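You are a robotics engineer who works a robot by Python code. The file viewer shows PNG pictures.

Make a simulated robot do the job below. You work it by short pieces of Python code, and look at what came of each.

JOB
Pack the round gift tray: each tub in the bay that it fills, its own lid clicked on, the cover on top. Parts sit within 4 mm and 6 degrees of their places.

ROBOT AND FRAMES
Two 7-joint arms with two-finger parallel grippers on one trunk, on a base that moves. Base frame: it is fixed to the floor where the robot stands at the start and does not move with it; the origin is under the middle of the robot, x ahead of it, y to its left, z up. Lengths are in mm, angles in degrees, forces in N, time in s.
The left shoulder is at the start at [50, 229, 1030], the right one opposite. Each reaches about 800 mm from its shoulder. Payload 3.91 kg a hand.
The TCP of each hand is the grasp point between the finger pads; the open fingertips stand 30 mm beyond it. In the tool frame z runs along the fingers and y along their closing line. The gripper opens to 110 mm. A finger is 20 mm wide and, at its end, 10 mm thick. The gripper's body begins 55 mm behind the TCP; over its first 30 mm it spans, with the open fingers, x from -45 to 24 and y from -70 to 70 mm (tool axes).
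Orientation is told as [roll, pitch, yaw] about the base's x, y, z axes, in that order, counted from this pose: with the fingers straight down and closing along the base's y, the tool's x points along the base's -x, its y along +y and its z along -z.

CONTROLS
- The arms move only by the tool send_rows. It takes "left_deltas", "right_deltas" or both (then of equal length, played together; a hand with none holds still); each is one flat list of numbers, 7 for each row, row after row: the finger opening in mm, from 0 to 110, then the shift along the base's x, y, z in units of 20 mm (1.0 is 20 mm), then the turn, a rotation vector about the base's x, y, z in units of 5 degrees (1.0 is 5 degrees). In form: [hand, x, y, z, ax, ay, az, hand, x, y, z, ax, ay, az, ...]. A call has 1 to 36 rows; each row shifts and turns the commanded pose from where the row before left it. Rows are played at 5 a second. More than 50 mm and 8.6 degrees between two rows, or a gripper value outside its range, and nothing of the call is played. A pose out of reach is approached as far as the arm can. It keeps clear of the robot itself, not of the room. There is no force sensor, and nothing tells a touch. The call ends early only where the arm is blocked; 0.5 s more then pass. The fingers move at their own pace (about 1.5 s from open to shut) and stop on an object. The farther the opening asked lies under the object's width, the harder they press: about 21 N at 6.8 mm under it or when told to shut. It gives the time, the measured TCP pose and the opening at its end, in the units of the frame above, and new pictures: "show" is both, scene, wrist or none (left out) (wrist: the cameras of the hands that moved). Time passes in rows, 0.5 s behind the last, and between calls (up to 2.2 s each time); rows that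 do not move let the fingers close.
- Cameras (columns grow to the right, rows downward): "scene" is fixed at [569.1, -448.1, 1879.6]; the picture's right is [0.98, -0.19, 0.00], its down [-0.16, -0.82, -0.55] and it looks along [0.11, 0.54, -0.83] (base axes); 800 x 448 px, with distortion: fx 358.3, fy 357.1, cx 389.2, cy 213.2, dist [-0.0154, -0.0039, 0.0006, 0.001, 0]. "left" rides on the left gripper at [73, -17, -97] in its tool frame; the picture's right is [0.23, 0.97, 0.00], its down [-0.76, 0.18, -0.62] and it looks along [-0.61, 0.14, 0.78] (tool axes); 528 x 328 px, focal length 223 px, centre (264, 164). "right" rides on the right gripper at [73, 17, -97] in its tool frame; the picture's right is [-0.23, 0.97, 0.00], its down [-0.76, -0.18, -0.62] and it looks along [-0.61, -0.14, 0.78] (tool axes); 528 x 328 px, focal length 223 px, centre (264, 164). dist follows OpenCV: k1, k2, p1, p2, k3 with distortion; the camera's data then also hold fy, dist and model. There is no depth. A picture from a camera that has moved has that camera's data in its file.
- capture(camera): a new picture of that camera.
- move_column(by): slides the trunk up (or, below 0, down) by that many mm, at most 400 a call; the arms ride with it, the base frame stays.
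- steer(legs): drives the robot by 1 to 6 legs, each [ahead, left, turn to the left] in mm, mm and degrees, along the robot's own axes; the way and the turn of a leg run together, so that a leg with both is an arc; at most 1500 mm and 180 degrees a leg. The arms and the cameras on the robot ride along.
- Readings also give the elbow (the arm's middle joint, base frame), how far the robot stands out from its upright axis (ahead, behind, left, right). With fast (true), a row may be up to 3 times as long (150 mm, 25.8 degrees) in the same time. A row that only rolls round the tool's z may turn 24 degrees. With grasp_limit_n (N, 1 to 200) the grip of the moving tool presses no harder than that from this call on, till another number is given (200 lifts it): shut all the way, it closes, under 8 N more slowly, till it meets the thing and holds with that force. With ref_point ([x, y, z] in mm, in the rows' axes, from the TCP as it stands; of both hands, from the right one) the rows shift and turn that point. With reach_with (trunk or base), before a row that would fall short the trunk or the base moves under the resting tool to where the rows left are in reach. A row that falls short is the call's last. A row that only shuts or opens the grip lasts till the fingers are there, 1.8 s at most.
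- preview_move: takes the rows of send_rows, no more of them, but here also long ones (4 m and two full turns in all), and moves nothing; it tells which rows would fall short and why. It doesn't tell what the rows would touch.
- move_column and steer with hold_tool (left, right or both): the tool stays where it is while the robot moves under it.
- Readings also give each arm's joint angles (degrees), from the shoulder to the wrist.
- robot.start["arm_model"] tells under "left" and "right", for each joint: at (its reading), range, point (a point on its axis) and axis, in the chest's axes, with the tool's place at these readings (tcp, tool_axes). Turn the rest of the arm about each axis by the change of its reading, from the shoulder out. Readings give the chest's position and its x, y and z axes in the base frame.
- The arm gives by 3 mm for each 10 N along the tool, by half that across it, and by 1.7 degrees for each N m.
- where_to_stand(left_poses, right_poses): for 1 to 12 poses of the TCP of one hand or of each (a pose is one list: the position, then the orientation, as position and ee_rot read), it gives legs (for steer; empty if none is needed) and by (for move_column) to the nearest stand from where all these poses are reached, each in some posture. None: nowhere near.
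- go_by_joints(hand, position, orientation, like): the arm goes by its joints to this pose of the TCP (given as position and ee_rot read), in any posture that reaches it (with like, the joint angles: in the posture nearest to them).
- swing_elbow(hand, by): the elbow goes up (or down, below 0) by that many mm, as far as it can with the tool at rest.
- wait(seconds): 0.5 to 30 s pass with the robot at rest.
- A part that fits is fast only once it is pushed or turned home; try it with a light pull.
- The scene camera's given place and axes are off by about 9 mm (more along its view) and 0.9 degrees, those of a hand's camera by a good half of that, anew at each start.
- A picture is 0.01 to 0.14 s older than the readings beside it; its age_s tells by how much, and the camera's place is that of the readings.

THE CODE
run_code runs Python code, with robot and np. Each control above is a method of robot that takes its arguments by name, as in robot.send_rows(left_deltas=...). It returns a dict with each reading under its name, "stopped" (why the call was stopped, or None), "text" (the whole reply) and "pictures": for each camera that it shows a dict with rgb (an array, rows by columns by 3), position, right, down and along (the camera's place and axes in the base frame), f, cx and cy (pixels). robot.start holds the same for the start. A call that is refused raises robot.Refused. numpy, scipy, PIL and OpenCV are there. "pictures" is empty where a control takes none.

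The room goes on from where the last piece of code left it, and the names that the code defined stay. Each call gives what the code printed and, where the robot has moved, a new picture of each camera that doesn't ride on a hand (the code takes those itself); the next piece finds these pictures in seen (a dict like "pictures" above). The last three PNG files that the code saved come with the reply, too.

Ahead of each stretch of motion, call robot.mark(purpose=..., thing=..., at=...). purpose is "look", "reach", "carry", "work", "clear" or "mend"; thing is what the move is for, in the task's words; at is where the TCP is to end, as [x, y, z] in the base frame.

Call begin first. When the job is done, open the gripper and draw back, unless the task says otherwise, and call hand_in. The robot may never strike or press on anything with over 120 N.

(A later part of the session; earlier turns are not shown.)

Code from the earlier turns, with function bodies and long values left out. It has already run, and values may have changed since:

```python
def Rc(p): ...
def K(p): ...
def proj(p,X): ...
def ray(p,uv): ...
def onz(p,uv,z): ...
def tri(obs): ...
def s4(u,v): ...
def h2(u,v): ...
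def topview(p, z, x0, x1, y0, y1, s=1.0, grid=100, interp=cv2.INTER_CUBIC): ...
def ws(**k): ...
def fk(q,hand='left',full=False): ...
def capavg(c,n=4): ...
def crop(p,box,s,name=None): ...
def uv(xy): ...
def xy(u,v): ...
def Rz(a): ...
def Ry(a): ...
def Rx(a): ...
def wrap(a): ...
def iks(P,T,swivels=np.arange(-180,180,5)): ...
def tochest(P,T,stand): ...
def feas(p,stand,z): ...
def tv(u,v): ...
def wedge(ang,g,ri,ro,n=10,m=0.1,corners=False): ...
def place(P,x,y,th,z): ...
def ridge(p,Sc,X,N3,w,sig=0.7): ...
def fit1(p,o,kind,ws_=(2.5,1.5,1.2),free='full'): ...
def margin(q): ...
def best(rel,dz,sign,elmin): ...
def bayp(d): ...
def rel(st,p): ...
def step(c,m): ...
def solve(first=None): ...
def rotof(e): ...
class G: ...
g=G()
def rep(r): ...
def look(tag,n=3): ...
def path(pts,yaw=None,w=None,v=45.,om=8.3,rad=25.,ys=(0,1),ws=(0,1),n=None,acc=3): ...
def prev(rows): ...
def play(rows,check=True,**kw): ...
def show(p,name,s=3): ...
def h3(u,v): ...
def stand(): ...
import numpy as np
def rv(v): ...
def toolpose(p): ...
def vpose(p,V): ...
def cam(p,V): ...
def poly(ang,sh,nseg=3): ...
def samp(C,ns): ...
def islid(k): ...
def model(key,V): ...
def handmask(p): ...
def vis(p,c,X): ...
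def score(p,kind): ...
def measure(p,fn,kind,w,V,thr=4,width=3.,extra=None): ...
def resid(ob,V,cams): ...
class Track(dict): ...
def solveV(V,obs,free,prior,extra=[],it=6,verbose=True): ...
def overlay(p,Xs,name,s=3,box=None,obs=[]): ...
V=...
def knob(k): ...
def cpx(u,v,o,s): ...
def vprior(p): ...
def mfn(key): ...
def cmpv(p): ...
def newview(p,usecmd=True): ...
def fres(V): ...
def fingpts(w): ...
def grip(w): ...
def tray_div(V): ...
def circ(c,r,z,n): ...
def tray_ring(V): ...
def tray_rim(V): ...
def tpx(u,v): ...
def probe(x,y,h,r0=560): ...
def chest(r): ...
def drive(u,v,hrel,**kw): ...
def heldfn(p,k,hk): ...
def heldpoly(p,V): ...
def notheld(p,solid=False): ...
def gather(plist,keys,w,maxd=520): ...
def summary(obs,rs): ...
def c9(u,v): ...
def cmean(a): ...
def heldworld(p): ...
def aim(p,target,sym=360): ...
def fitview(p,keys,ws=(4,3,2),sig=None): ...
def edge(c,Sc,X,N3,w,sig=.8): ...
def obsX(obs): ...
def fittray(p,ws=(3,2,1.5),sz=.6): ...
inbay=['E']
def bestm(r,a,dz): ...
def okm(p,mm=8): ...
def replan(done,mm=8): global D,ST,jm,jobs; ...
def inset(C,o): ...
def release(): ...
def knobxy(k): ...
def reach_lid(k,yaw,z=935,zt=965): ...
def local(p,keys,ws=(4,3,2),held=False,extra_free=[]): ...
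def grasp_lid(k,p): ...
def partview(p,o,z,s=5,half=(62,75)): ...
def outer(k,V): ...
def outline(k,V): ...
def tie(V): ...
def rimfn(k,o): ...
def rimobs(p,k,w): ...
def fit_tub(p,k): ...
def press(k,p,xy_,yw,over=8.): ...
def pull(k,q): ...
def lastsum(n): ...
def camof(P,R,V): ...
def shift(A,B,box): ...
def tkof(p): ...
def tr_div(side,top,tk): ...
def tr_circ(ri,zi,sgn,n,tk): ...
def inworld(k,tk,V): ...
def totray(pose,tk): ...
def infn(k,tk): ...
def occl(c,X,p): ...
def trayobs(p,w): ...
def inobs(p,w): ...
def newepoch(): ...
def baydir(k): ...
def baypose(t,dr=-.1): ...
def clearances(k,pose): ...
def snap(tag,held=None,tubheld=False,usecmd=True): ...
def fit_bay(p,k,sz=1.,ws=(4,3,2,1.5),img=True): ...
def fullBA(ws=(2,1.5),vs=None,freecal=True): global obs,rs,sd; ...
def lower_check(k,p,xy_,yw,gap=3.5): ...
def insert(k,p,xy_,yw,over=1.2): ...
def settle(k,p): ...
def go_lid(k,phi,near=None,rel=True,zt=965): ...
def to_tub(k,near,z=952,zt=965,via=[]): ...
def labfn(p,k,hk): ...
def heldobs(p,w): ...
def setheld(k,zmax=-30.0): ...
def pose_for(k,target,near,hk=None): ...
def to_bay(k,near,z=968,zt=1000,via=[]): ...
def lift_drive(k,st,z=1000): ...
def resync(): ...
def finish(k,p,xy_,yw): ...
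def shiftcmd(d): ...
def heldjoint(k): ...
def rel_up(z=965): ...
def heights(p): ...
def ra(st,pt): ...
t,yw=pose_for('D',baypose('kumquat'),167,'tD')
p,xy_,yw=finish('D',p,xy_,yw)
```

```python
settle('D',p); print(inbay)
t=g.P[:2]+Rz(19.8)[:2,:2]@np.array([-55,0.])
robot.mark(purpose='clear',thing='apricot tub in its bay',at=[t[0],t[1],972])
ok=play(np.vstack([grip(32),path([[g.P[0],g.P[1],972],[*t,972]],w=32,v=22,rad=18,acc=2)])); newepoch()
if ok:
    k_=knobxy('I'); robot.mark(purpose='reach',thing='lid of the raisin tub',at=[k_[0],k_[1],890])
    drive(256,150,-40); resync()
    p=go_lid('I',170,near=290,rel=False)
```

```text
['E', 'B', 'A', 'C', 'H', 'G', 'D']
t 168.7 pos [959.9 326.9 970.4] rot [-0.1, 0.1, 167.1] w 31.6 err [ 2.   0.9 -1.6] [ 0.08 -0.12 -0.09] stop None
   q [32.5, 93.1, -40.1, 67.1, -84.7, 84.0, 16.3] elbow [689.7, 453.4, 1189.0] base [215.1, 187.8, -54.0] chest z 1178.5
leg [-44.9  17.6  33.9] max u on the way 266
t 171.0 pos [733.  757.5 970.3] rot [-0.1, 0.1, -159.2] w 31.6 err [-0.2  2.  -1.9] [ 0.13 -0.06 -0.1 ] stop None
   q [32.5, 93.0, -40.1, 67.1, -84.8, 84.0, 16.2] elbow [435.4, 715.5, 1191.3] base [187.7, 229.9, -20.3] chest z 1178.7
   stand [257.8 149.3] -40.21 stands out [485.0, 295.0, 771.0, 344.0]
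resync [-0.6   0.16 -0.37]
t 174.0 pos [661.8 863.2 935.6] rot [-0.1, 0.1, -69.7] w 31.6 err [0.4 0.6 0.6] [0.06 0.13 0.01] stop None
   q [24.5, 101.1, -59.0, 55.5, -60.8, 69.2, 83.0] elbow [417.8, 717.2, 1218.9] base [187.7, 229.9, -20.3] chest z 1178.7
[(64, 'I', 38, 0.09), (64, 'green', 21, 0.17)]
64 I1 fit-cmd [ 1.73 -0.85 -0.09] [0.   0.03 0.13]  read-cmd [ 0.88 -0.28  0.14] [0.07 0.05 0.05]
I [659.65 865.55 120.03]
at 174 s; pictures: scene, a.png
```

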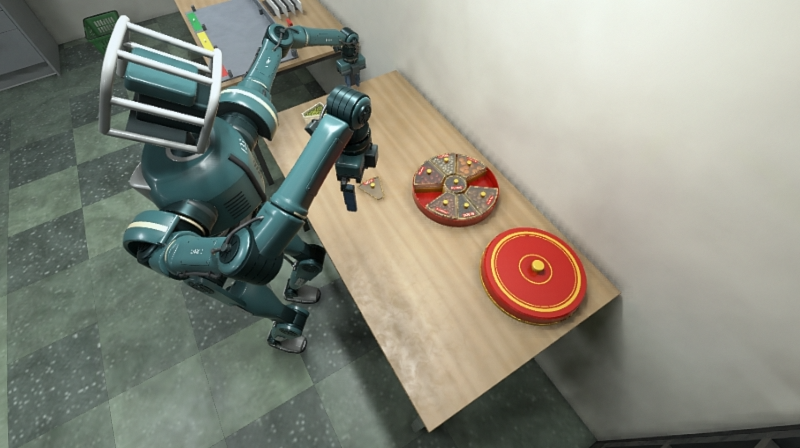

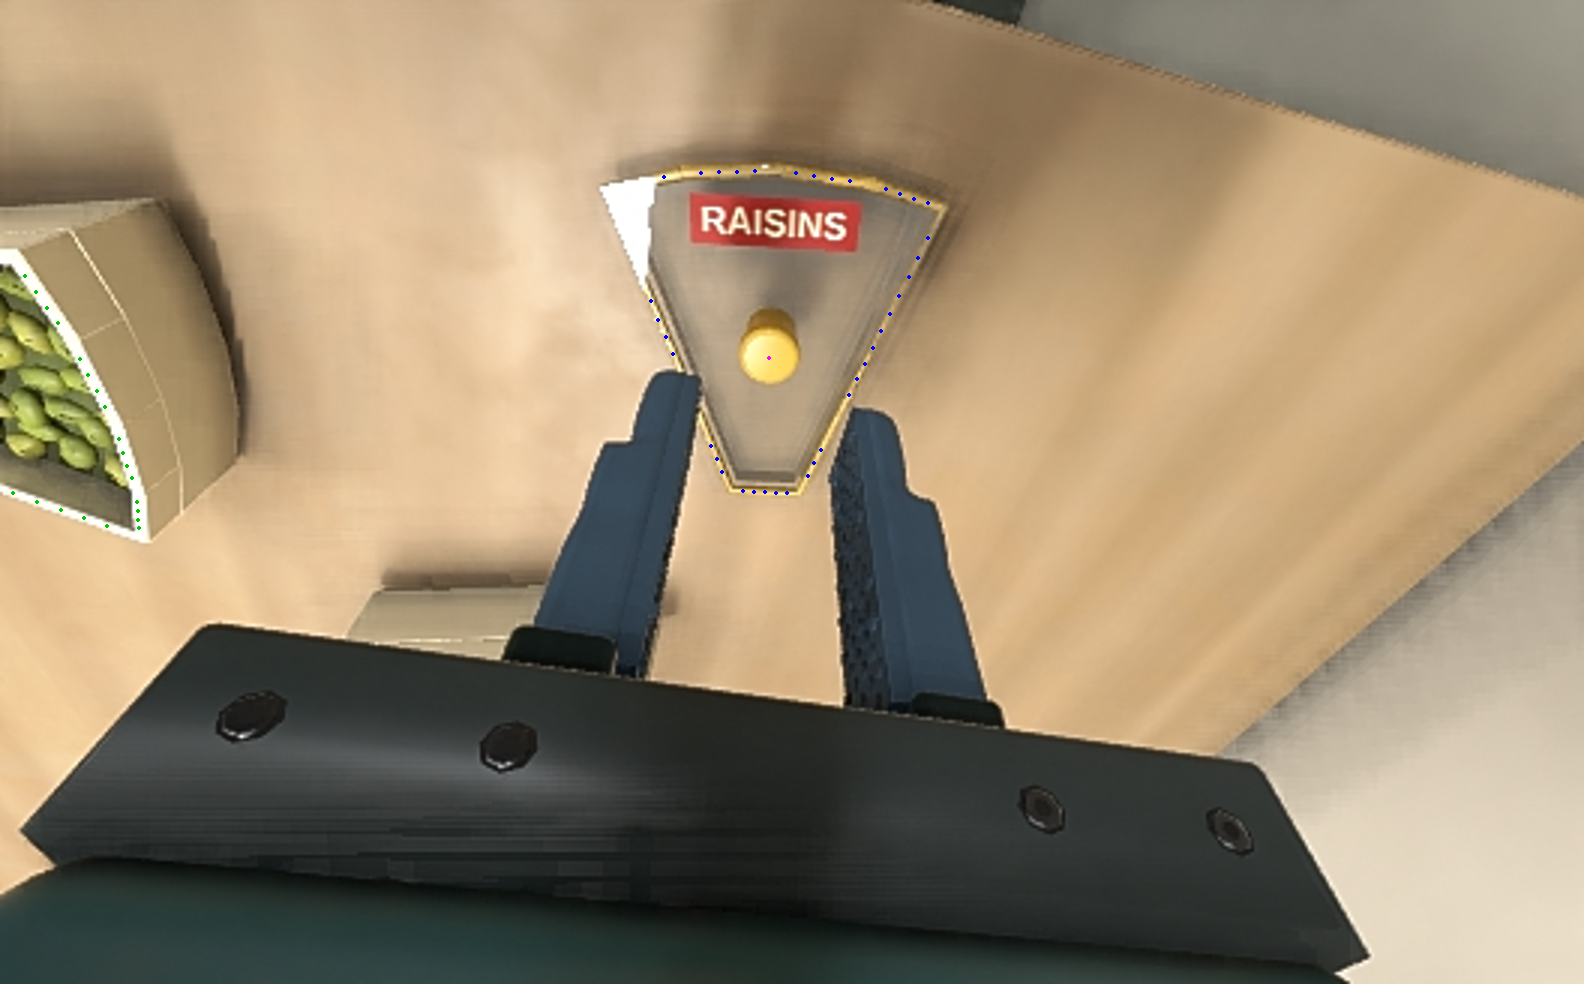

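```python
q,ob=grasp_lid('I',p); heldjoint('I')
print(g.r['left_opening'] if 'left_opening' in g.r else [k for k in g.r if k not in('text','pictures')])
if abs(V['hI'][2]+30.6)<3:
    p,xy_,yw=to_tub('I',188,zt=960)
    if p is not None:
        heldjoint('I'); xy_,yw=aim(p,V['green'])
```

```text
shift [-1.74  0.75]
t 175.9 pos [660.  863.9 888.3] rot [-0.1, 0.1, -69.8] w 14.3 err [ 0.3  0.6 -1.7] [ 0.06  0.13 -0.09] stop None
   q [23.1, 96.7, -62.2, 52.9, -59.2, 64.2, 81.5] elbow [427.6, 716.5, 1200.9] base [187.7, 229.9, -20.3] chest z 1178.7
[(65, 'hI', 31, 0.18), (65, 'lab', 6, 0.11)]
65 I2 fit-cmd [ 0.38 -0.18 -0.66] [ 0.02  0.   -0.03]  read-cmd [ 0.96 -0.44 -1.64] [ 0.07  0.01 -0.11]
hI [  -4.29   -0.64  -30.16 -170.2    -0.05   -0.21]
[(65, 'hI', 31, 0.2), (65, 'lab', 30, 0.06)]
hI [  -4.33   -0.65  -30.1  -170.25   -0.05   -0.21] labx [2.1]
['stopped', 'clock', 'left_position', 'left_ee_rot', 'left_width', 'left_joint angles', 'left_elbow', 'right_position', 'right_ee_rot', 'right_width', 'right_joint angles', 'right_elbow', "left joints allow a turn about the tool's z of", 'trunk travel left (down, up)', 'robot x, y, heading', 'stands out', 'chest position', 'chest axes']
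t 179.8 pos [490.3 753.7 951.3] rot [-0.2, 0.2, -172.0] w 14.3 err [-0.4 -0.9 -0.7] [ 0.23 -0.17 -0.33] stop None
   q [45.0, 135.6, -88.9, 112.4, -68.5, 50.3, -2.3] elbow [260.8, 693.1, 1325.5] base [187.7, 229.9, -20.3] chest z 1178.8
[(66, 'green', 34, 0.09), (66, 'hI', 32, 0.35), (66, 'lab', 30, 0.19)]
66 I3 fit-cmd [-0.31 -0.65 -0.66] [ 0.03 -0.03 -0.09]  read-cmd [-1.21 -1.22 -0.74] [ 0.12 -0.1  -0.29]
green [494.37 756.29  18.29]
[(66, 'green', 34, 0.1), (66, 'hI', 29, 0.28), (66, 'lab', 30, 0.11), (66, 'greenout', 42, 0.19), (66, 'greenin', 42, 0.1)]
66 I3 fit-cmd [-0.44 -0.54 -0.55] [ 0.04 -0.04 -0.09]  read-cmd [-1.21 -1.22 -0.74] [ 0.12 -0.1  -0.29]
[494.24 756.44  18.23] [0.78 0.78 0.21] [  -4.43   -0.49  -29.92 -170.15    0.06   -0.03] [0.2  3.09]
shift [-0.33  1.27] turn 0.14
[(65, 'hI', 31, 0.26), (65, 'lab', 30, 0.05), (66, 'hI', 29, 0.29), (66, 'lab', 30, 0.11)]
hI [  -4.36   -0.59  -29.91 -170.23    0.01   -0.19] labx [2.16]
shift [-0.23  1.18] turn 0.22
at 180 s; pictures: scene, a.png
```

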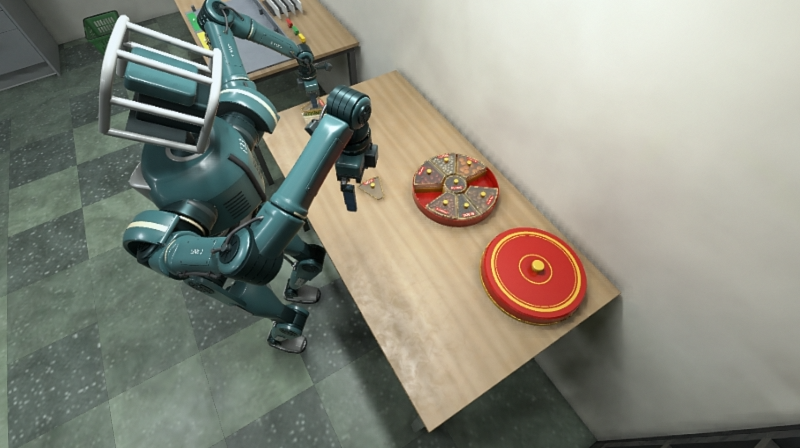

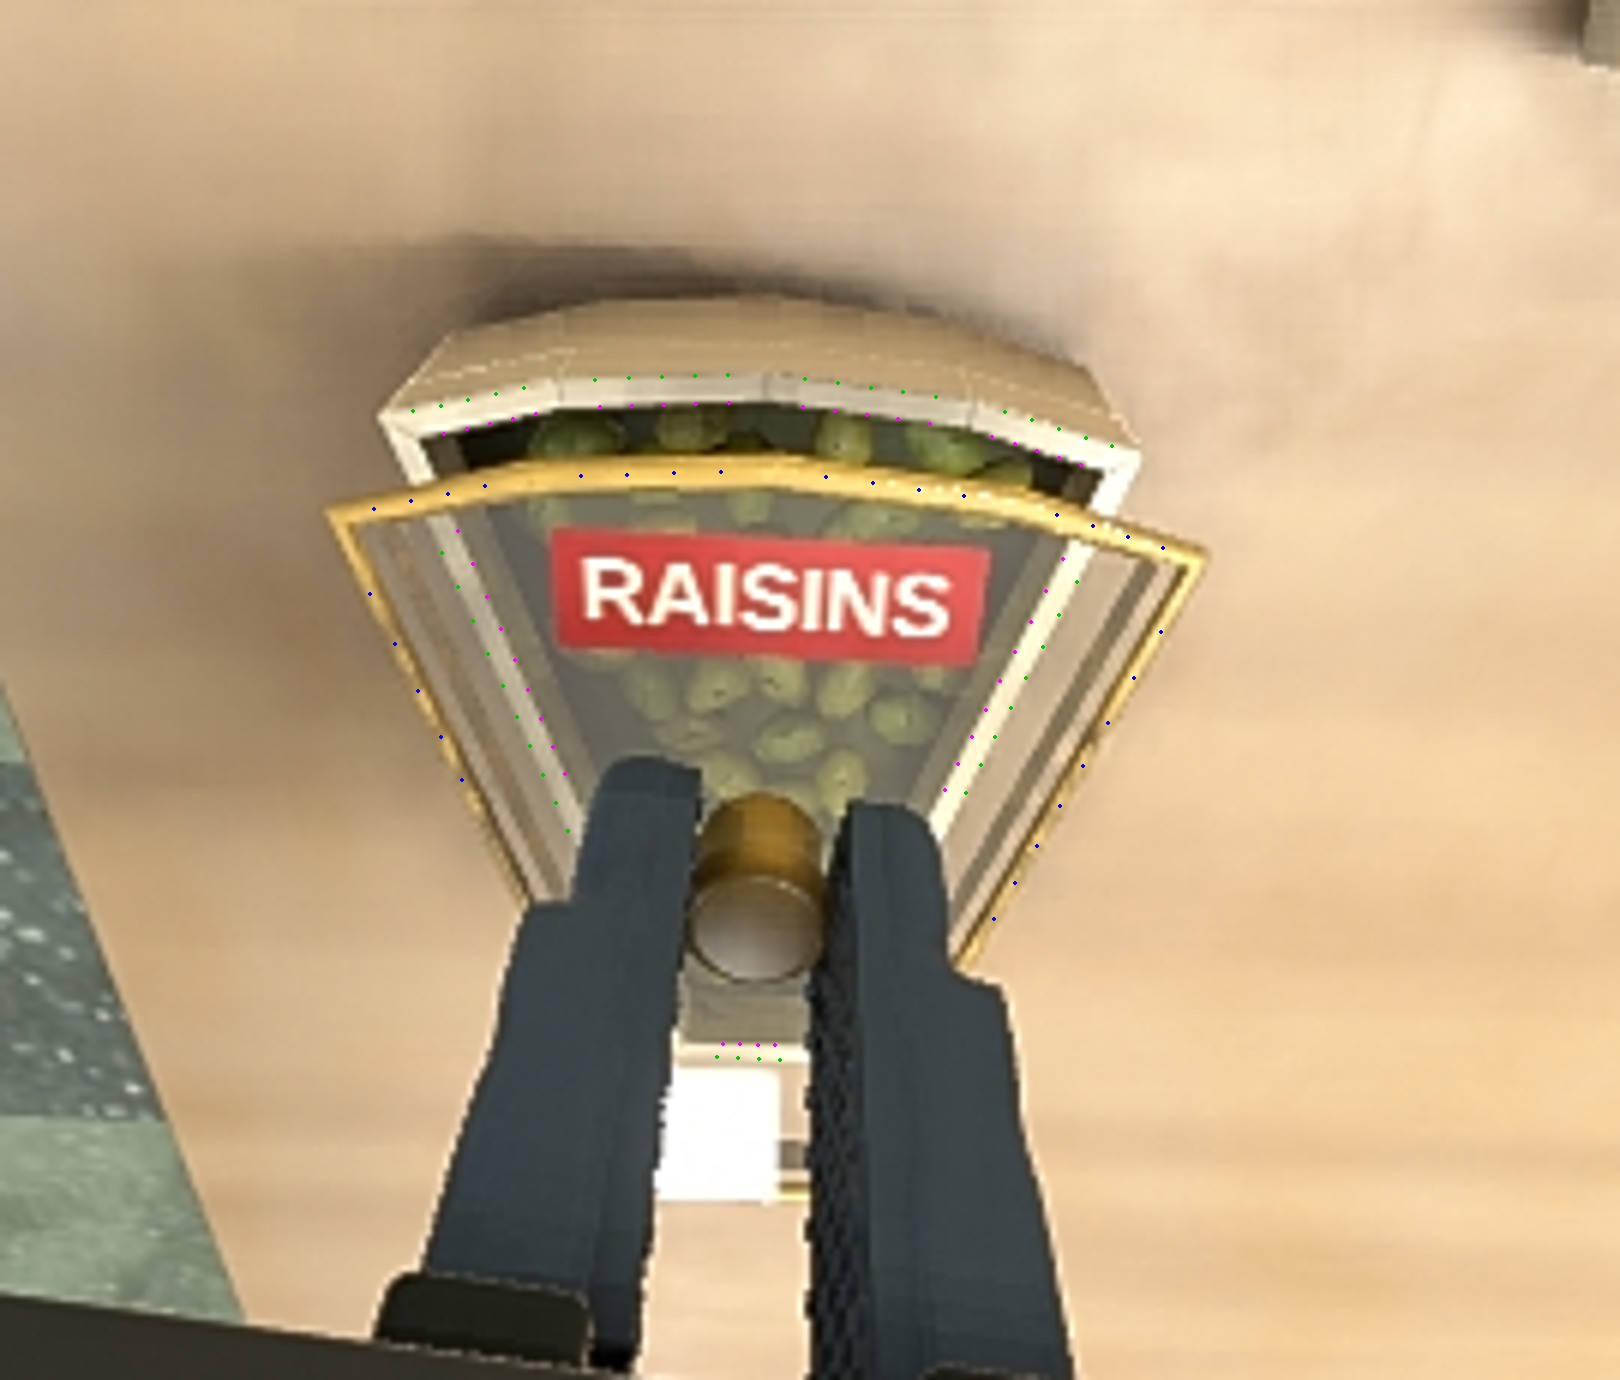

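```python
q=press('I',p,xy_,yw)
```

```text
t 181.7 pos [489.  754.7 925.8] rot [-0.1, 0.4, -171.9] w 14.3 err [-1.4 -1.   8.3] [ 0.16 -0.38 -0.45] stop None
   q [45.4, 132.2, -92.5, 110.9, -70.6, 46.6, -1.1] elbow [274.5, 700.0, 1313.9] base [187.6, 229.9, -20.3] chest z 1177.6
[]
67 I4 fit-cmd [-1.31 -1.48  8.51] [ 0.19 -0.31 -0.38]  read-cmd [-1.31 -1.48  8.51] [ 0.19 -0.31 -0.38]
lid at [493.52 755.56 896.08] 17.94 tub was [494.24 756.44  18.23]
at 182 s; pictures: scene, a.png
```

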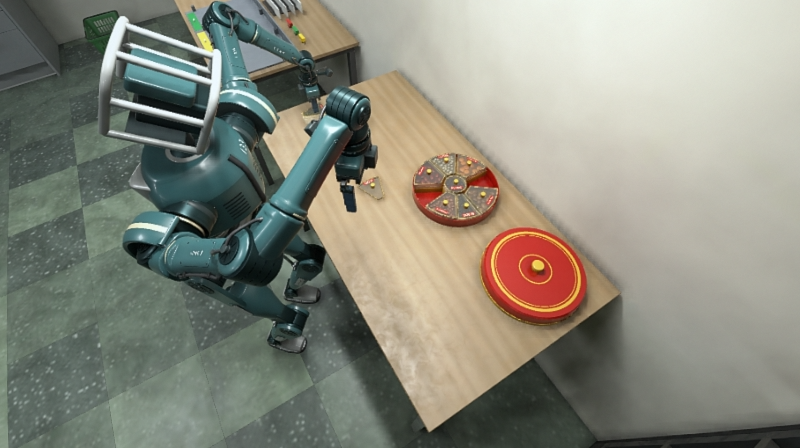

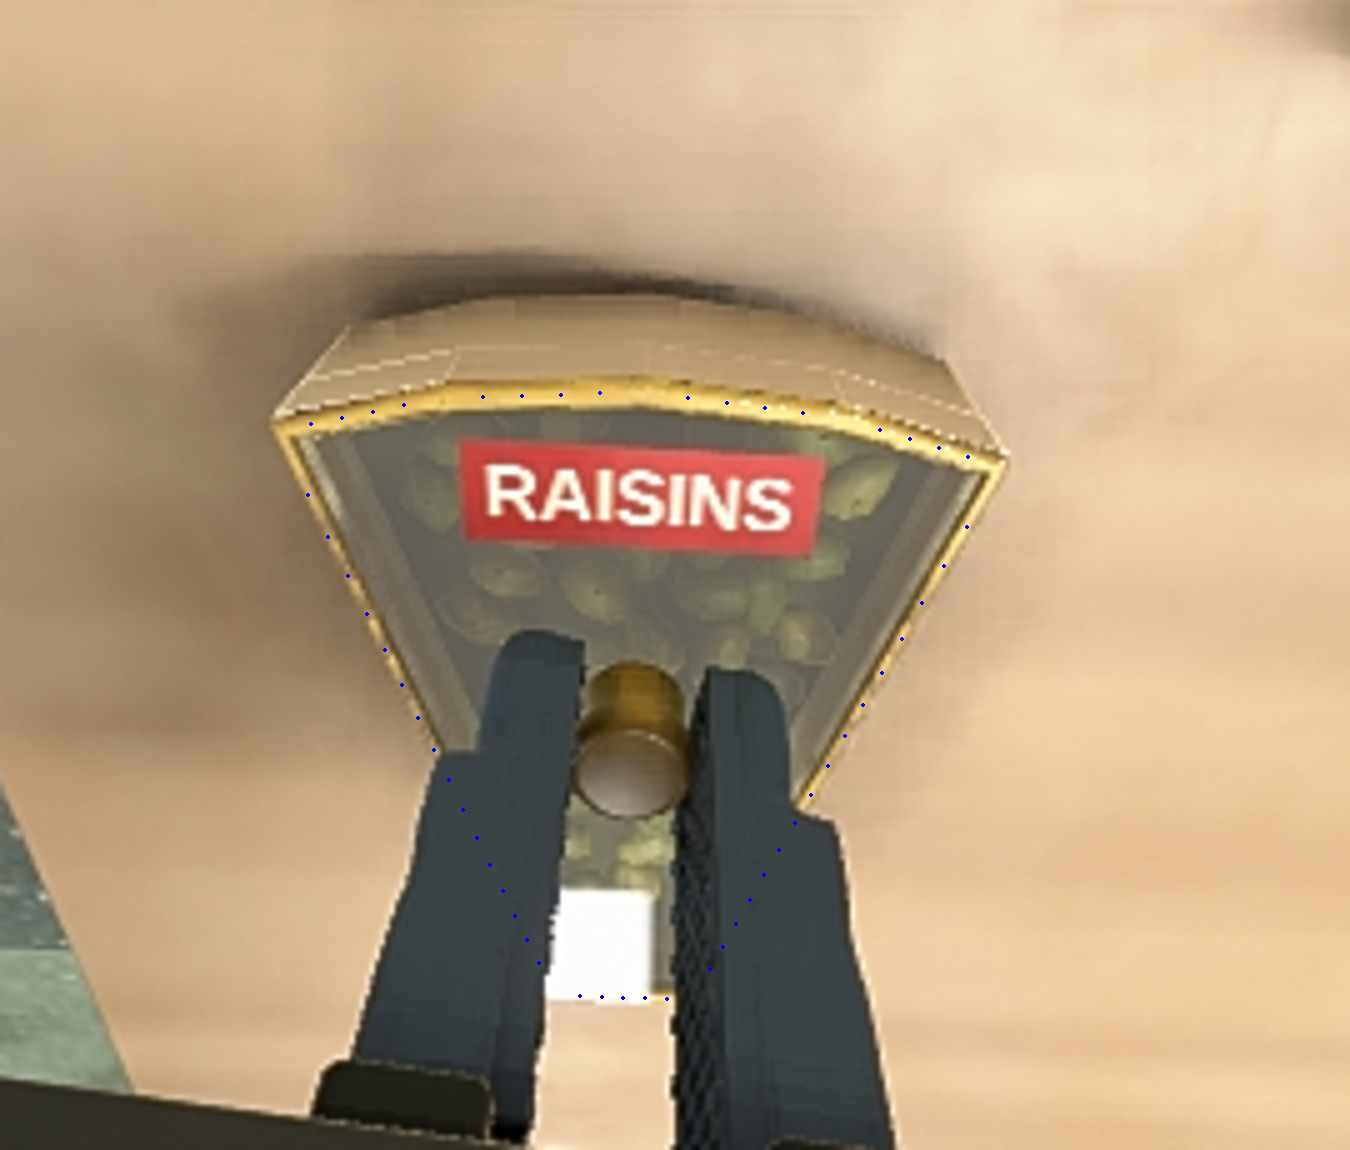

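```python
p=pull('I',q)
```

```text
t 183.2 pos [490.6 755.4 954.4] rot [0.1, -0.1, -171.8] w 14.3 err [ 0.2 -0.3 -0.6] [-0.11  0.08 -0.35] stop None
   q [44.9, 136.0, -88.4, 112.0, -67.7, 51.1, -2.9] elbow [259.1, 692.2, 1325.4] base [187.7, 229.9, -20.3] chest z 1177.7
held now [  -4.28   -0.54  -29.95 -170.4     0.05   -0.03] was [  -4.36   -0.59  -29.91 -170.23    0.01   -0.19]
at 183 s; pictures: scene, a.png
```

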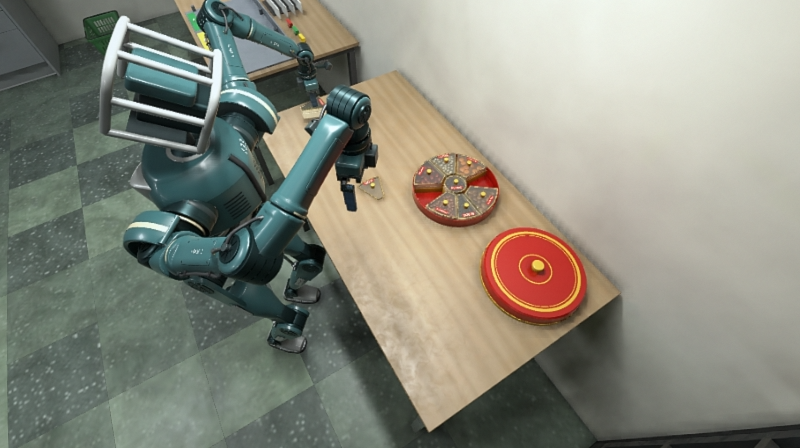

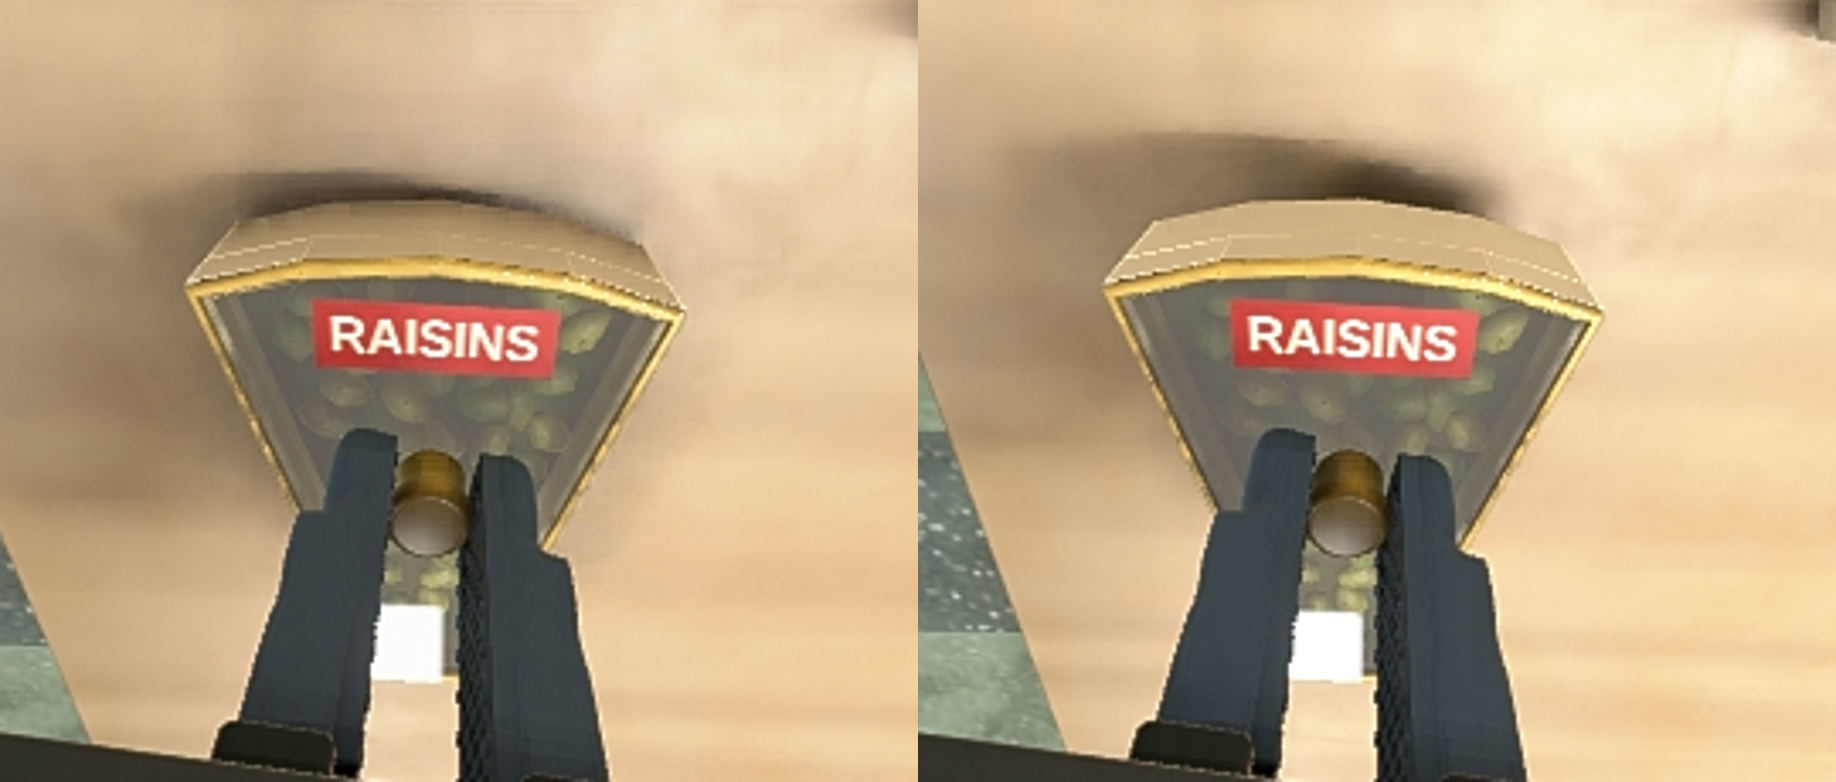

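```python
setheld('I',-29.8)
p=to_bay('I',0)
if p is not None: xy_,yw=fit_bay(p,'I',ws=(5,4,3,2,1.5))
```

```text
tI [  -4.32   -0.54  -29.8  -170.37    0.04   -0.23]
t 190.1 pos [844.6 253.7 966.2] rot [0.0, -0.2, 0.6] w 14.3 err [ 2.7  0.7 -1.8] [ 0.   -0.2   0.17] stop None
   q [75.6, 28.5, -63.8, 58.3, -111.3, 99.0, -133.9] elbow [624.3, 453.3, 1115.6] base [187.7, 229.9, -20.3] chest z 1177.0
[(69, 'wT', 16, 0.16), (69, 'wB', 9, 0.18), (69, 'inE', 4, 0.1), (69, 'inB', 31, 0.1), (69, 'inA', 9, 0.11), (69, 'inC', 37, 0.2), (69, 'inH', 31, 0.1), (69, 'inG', 36, 0.11), (69, 'tI', 31, 0.3), (69, 'lab', 30, 0.2)]
69 I6 fit-cmd [ 1.73  1.17 -1.12] [-0.01 -0.22  0.09]  read-cmd [ 3.13  1.64 -1.76] [ 0.09 -0.26  0.18]
tray [939.58 269.32  -0.21] held [  -4.36   -0.55  -29.87 -170.27    0.03   -0.19]
lid at [839.45 253.56 937.  ] -169.74 bay [836.28 251.06 190.02] {'left': array([1.76, 1.35]), 'right': array([-1.91, -2.3 ]), 'wall': array([5.11, 4.73, 4.4 , 3.98, 3.69])}
shift [-3.16 -2.51] turn -0.23
at 190 s; pictures: scene, a.png
```

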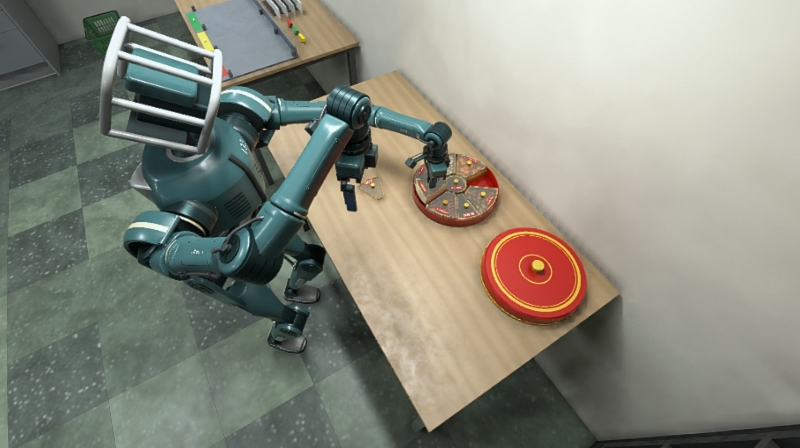

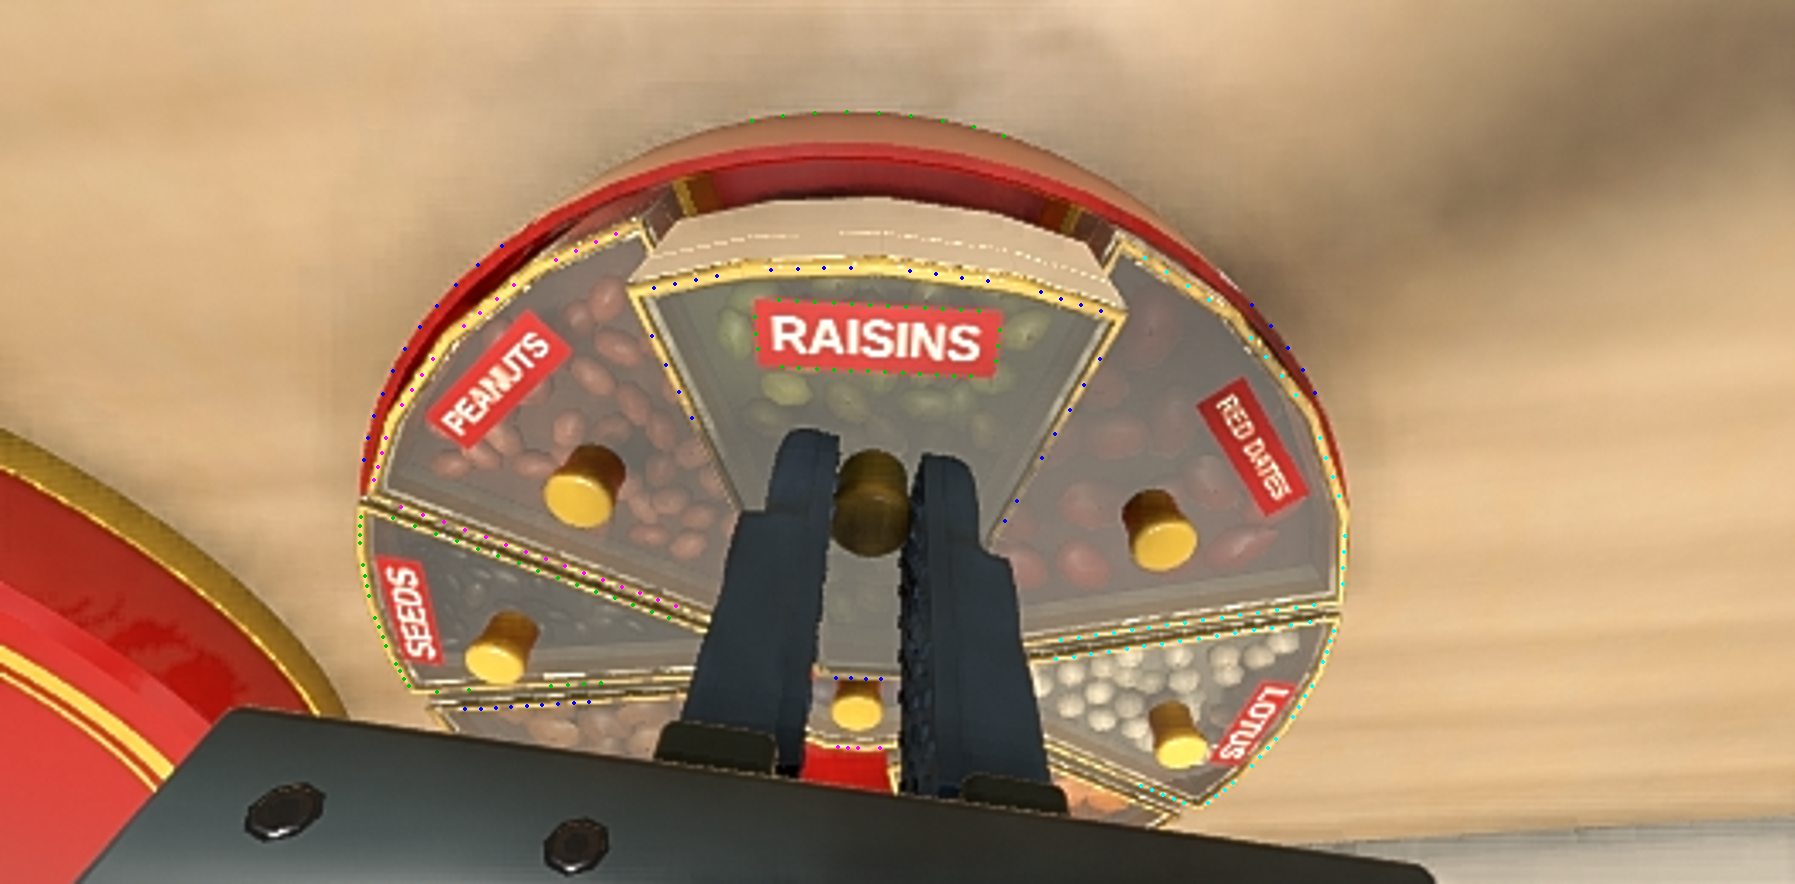

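```python
p,xy_,yw=finish('I',p,xy_,yw)
```

```text
t 191.1 pos [841.4 250.8 955.6] rot [0.1, 0.3, 0.0] w 14.3 err [ 2.6  0.3 -2.3] [ 0.1  0.3 -0.2] stop None
   q [74.8, 28.0, -64.2, 58.0, -111.2, 98.4, -134.1] elbow [623.8, 450.0, 1111.4] base [187.7, 229.9, -20.3] chest z 1177.0
[(70, 'wT', 15, 0.1), (70, 'wB', 13, 0.1), (70, 'inB', 32, 0.1), (70, 'inC', 30, 0.1), (70, 'inH', 30, 0.1), (70, 'inG', 29, 0.1), (70, 'tI', 30, 0.3), (70, 'lab', 30, 0.2)]
70 I7 fit-cmd [ 1.91  0.58 -1.44] [ 0.05  0.09 -0.04]  read-cmd [ 3.59  0.79 -1.36] [ 0.14  0.31 -0.13]
tray [939.62 270.    -0.08] held [  -4.35   -0.54  -29.92 -170.24    0.03   -0.17]
lid at [836.3  250.52 926.52] -170.08 bay [836.36 251.52 190.15] {'left': array([-0.22,  0.17]), 'right': array([1.65, 2.06]), 'wall': array([0.37, 0.4 , 0.62, 0.84, 1.21])}
shift [0.06 1.02] turn 0.23
t 192.9 pos [841.3 250.5 929.7] rot [0.1, 0.2, 0.0] w 14.3 err [ 2.5 -1.  -0.1] [ 0.1   0.2  -0.43] stop None
   q [72.6, 27.8, -65.0, 57.2, -111.9, 95.4, -134.4] elbow [617.6, 449.1, 1099.1] base [187.6, 230.0, -20.3] chest z 1177.1
[(71, 'wT', 14, 0.02), (71, 'wB', 15, 0.09), (71, 'inB', 37, 0.11), (71, 'inC', 17, 0.02), (71, 'inH', 28, 0.1), (71, 'inG', 20, 0.02), (71, 'tI', 30, 0.2), (71, 'lab', 30, 0.15)]
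71 I8 fit-cmd [ 1.21 -0.21 -0.08] [ 0.12  0.02 -0.11]  read-cmd [ 2.64 -0.26 -0.19] [ 0.15  0.24 -0.34]
tray [939.19 270.31  -0.09] held [  -4.35   -0.55  -29.97 -170.21    0.03   -0.15]
lid at [835.7  250.77 899.75] -169.89 bay [835.93 251.84 190.14] {'left': array([-0.02,  0.03]), 'right': array([1.9 , 1.97]), 'wall': array([0.3 , 0.27, 0.44, 0.61, 0.94])}
shift [0.23 1.07] turn 0.03
at 193 s; pictures: scene, a.png
```

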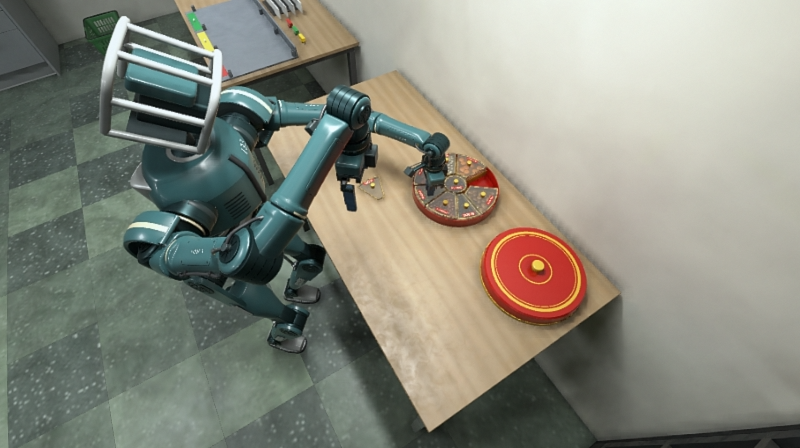

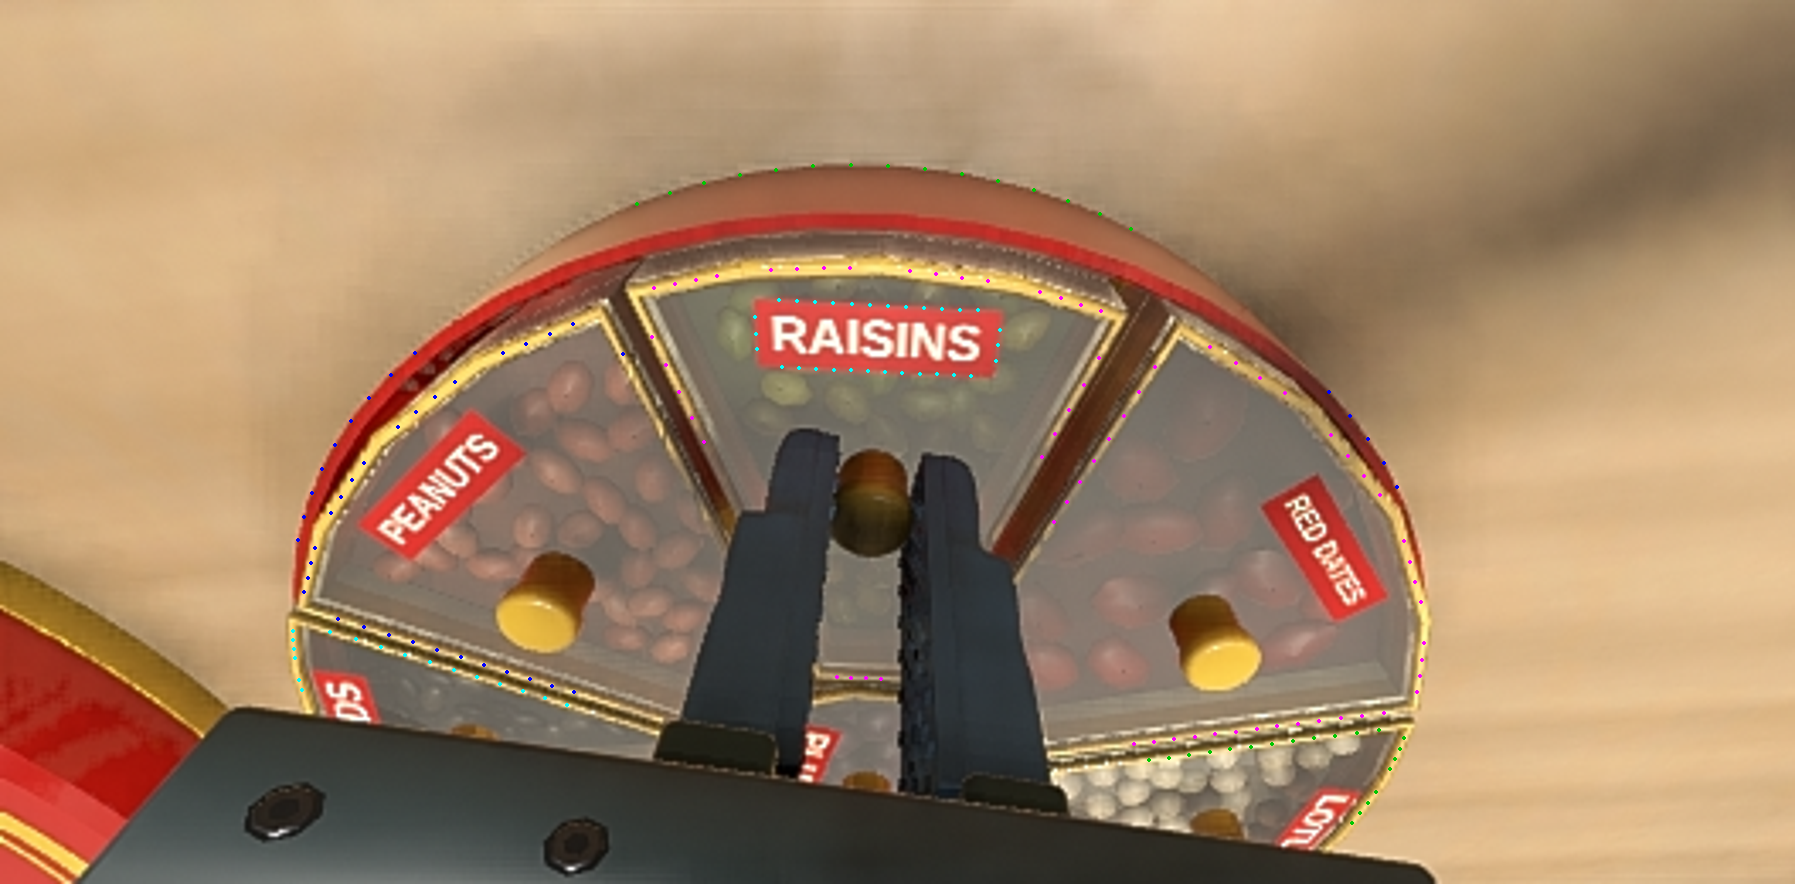

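```python
settle('I',p); print(inbay)
p=go_lid('F',-78)
```

```text
['E', 'B', 'A', 'C', 'H', 'G', 'D', 'I']
t 193.7 pos [841.4 250.8 929.6] rot [0.1, 0.1, 0.2] w 31.2 err [ 2.6 -0.7 -0.2] [ 0.1   0.1  -0.23] stop None
   q [72.6, 27.9, -65.0, 57.3, -111.9, 95.3, -134.4] elbow [615.0, 452.4, 1098.7] base [187.7, 229.9, -20.3] chest z 1177.0
t 195.7 pos [661.5 341.2 934.3] rot [0.3, 0.2, 33.9] w 31.3 err [ 2.   1.1 -0.7] [0.14 0.33 0.24] stop None
   q [55.2, 59.3, -58.2, 115.7, -104.7, 98.4, -75.3] elbow [547.2, 614.4, 1087.9] base [187.7, 229.9, -20.3] chest z 1177.0
[(72, 'F', 34, 0.09)]
72 F1 fit-cmd [1.5  0.97 0.14] [0.07 0.08 0.05]  read-cmd [ 2.26  1.58 -0.78] [0.21 0.3  0.18]
F [656.56 342.52 111.78]
at 196 s; pictures: scene, a.png
```

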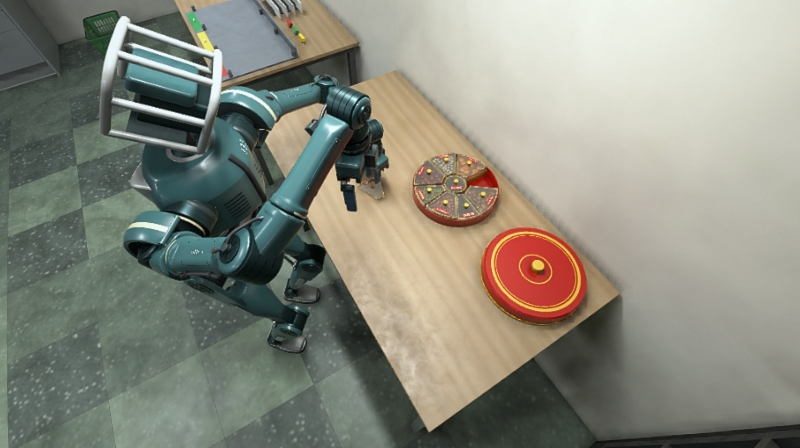

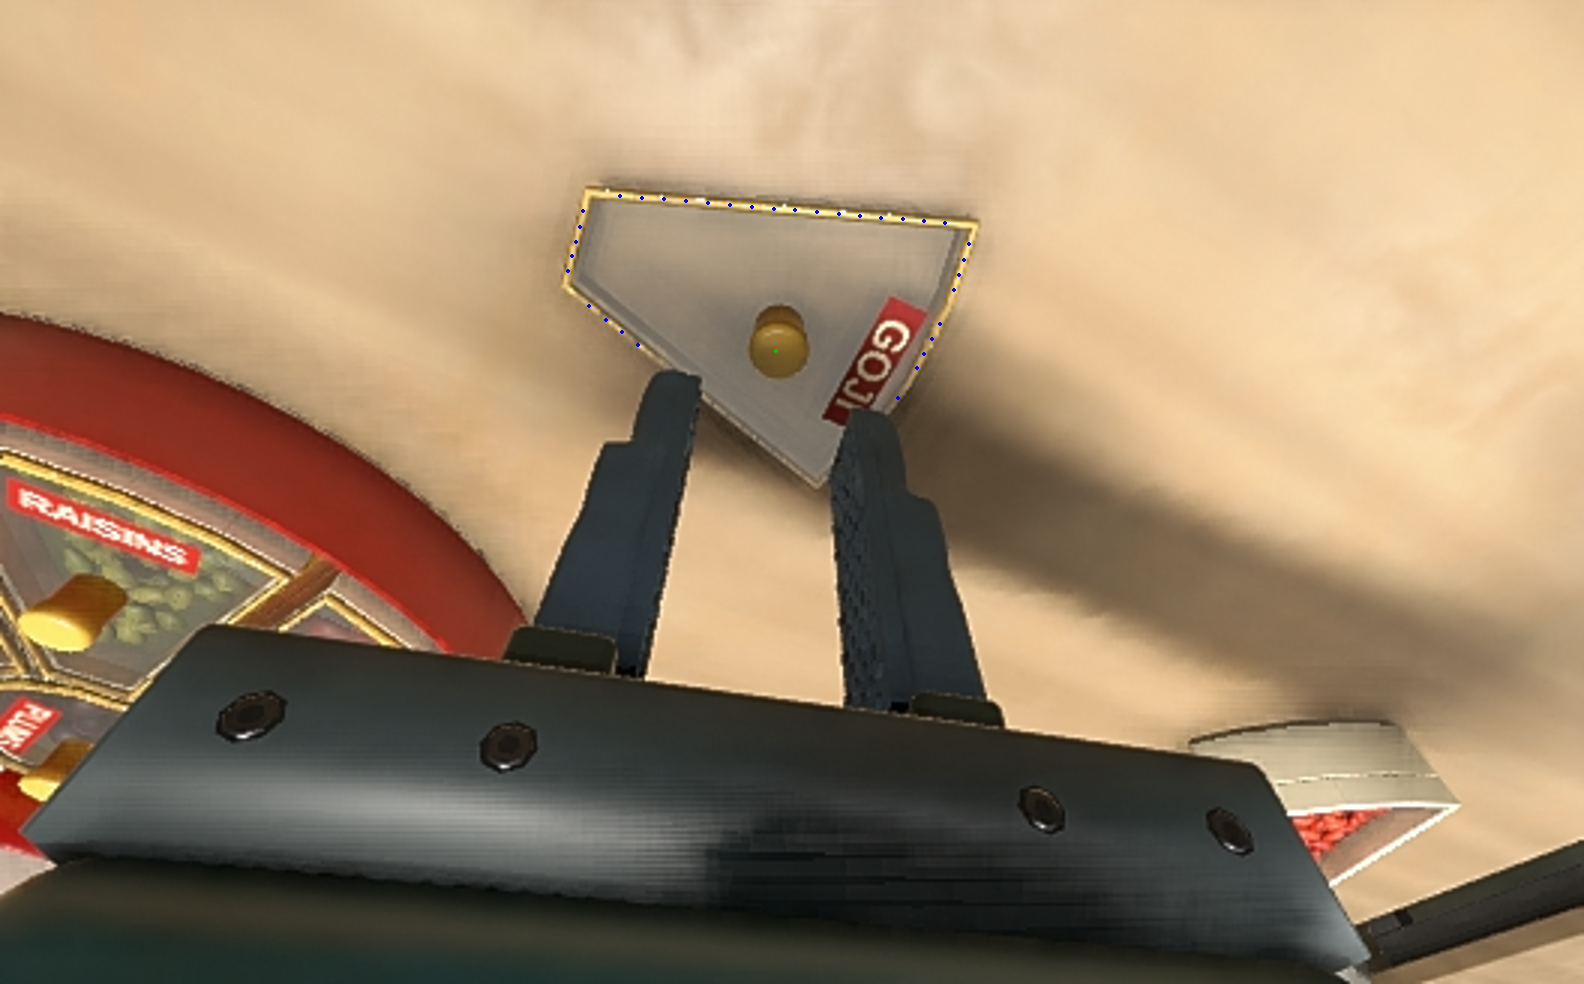

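```python
q,ob=grasp_lid('F',p); heldjoint('F')
if abs(V['hF'][2]+30.6)<3 and 12<g.r['left_width']<16:
    p,xy_,yw=to_tub('F',158,zt=960)
    if p is not None:
        heldjoint('F'); xy_,yw=aim(p,V['goji'])
```

```text
shift [-3.17 -1.89]
t 197.6 pos [657.2 337.7 889.7] rot [0.0, 0.1, 33.5] w 14.5 err [ 0.8 -0.5 -0.3] [-0.06  0.08 -0.16] stop None
   q [50.6, 58.6, -61.0, 114.4, -110.1, 92.7, -75.7] elbow [543.0, 613.1, 1075.6] base [187.7, 229.9, -20.3] chest z 1177.0
[(73, 'hF', 34, 0.09)]
73 F2 fit-cmd [ 0.47  0.43 -0.05] [-0.    0.01 -0.02]  read-cmd [ 1.17  1.07 -0.12] [-0.02  0.03 -0.05]
hF [  2.21   2.56 -30.86  77.86   0.01   0.02]
[(73, 'hF', 34, 0.1), (73, 'lab', 12, 0.19)]
hF [  2.28   2.5  -30.84  77.76   0.07  -0.02] labx [2.47]
t 201.8 pos [650.9 687.3 951.9] rot [0.0, 0.0, 158.9] w 14.5 err [ 0.9  1.7 -0.1] [0.   0.   0.12] stop None
   q [41.3, 109.9, -63.4, 99.3, -77.7, 67.9, -9.9] elbow [375.0, 721.8, 1247.4] base [187.7, 229.9, -20.3] chest z 1177.0
[(74, 'goji', 30, 0.09), (74, 'hF', 34, 0.09), (74, 'lab', 12, 0.3)]
74 F3 fit-cmd [ 0.63 -0.15 -0.27] [-0.02 -0.02  0.05]  read-cmd [0.32 0.85 0.26] [-0.07 -0.05  0.12]
goji [ 645.59  685.45 -123.84]
[(74, 'goji', 29, 0.1), (74, 'hF', 34, 0.1), (74, 'lab', 12, 0.3), (74, 'gojiout', 40, 0.21), (74, 'gojiin', 37, 0.1)]
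74 F3 fit-cmd [ 0.27  0.19 -0.12] [-0.01  0.    0.04]  read-cmd [0.32 0.85 0.26] [-0.07 -0.05  0.12]
[ 645.2   685.85 -123.93] [0.78 0.78 0.2 ] [  2.15   2.51 -30.74  77.7    0.08  -0.02] [0.1  3.16]
shift [-2.15  1.61] turn -0.45
[(73, 'hF', 34, 0.1), (73, 'lab', 12, 0.2), (74, 'hF', 34, 0.12), (74, 'lab', 12, 0.33)]
hF [  2.21   2.51 -30.74  77.74   0.13  -0.05] labx [2.41]
shift [-2.09  1.59] turn -0.49
at 202 s; pictures: scene, a.png
```

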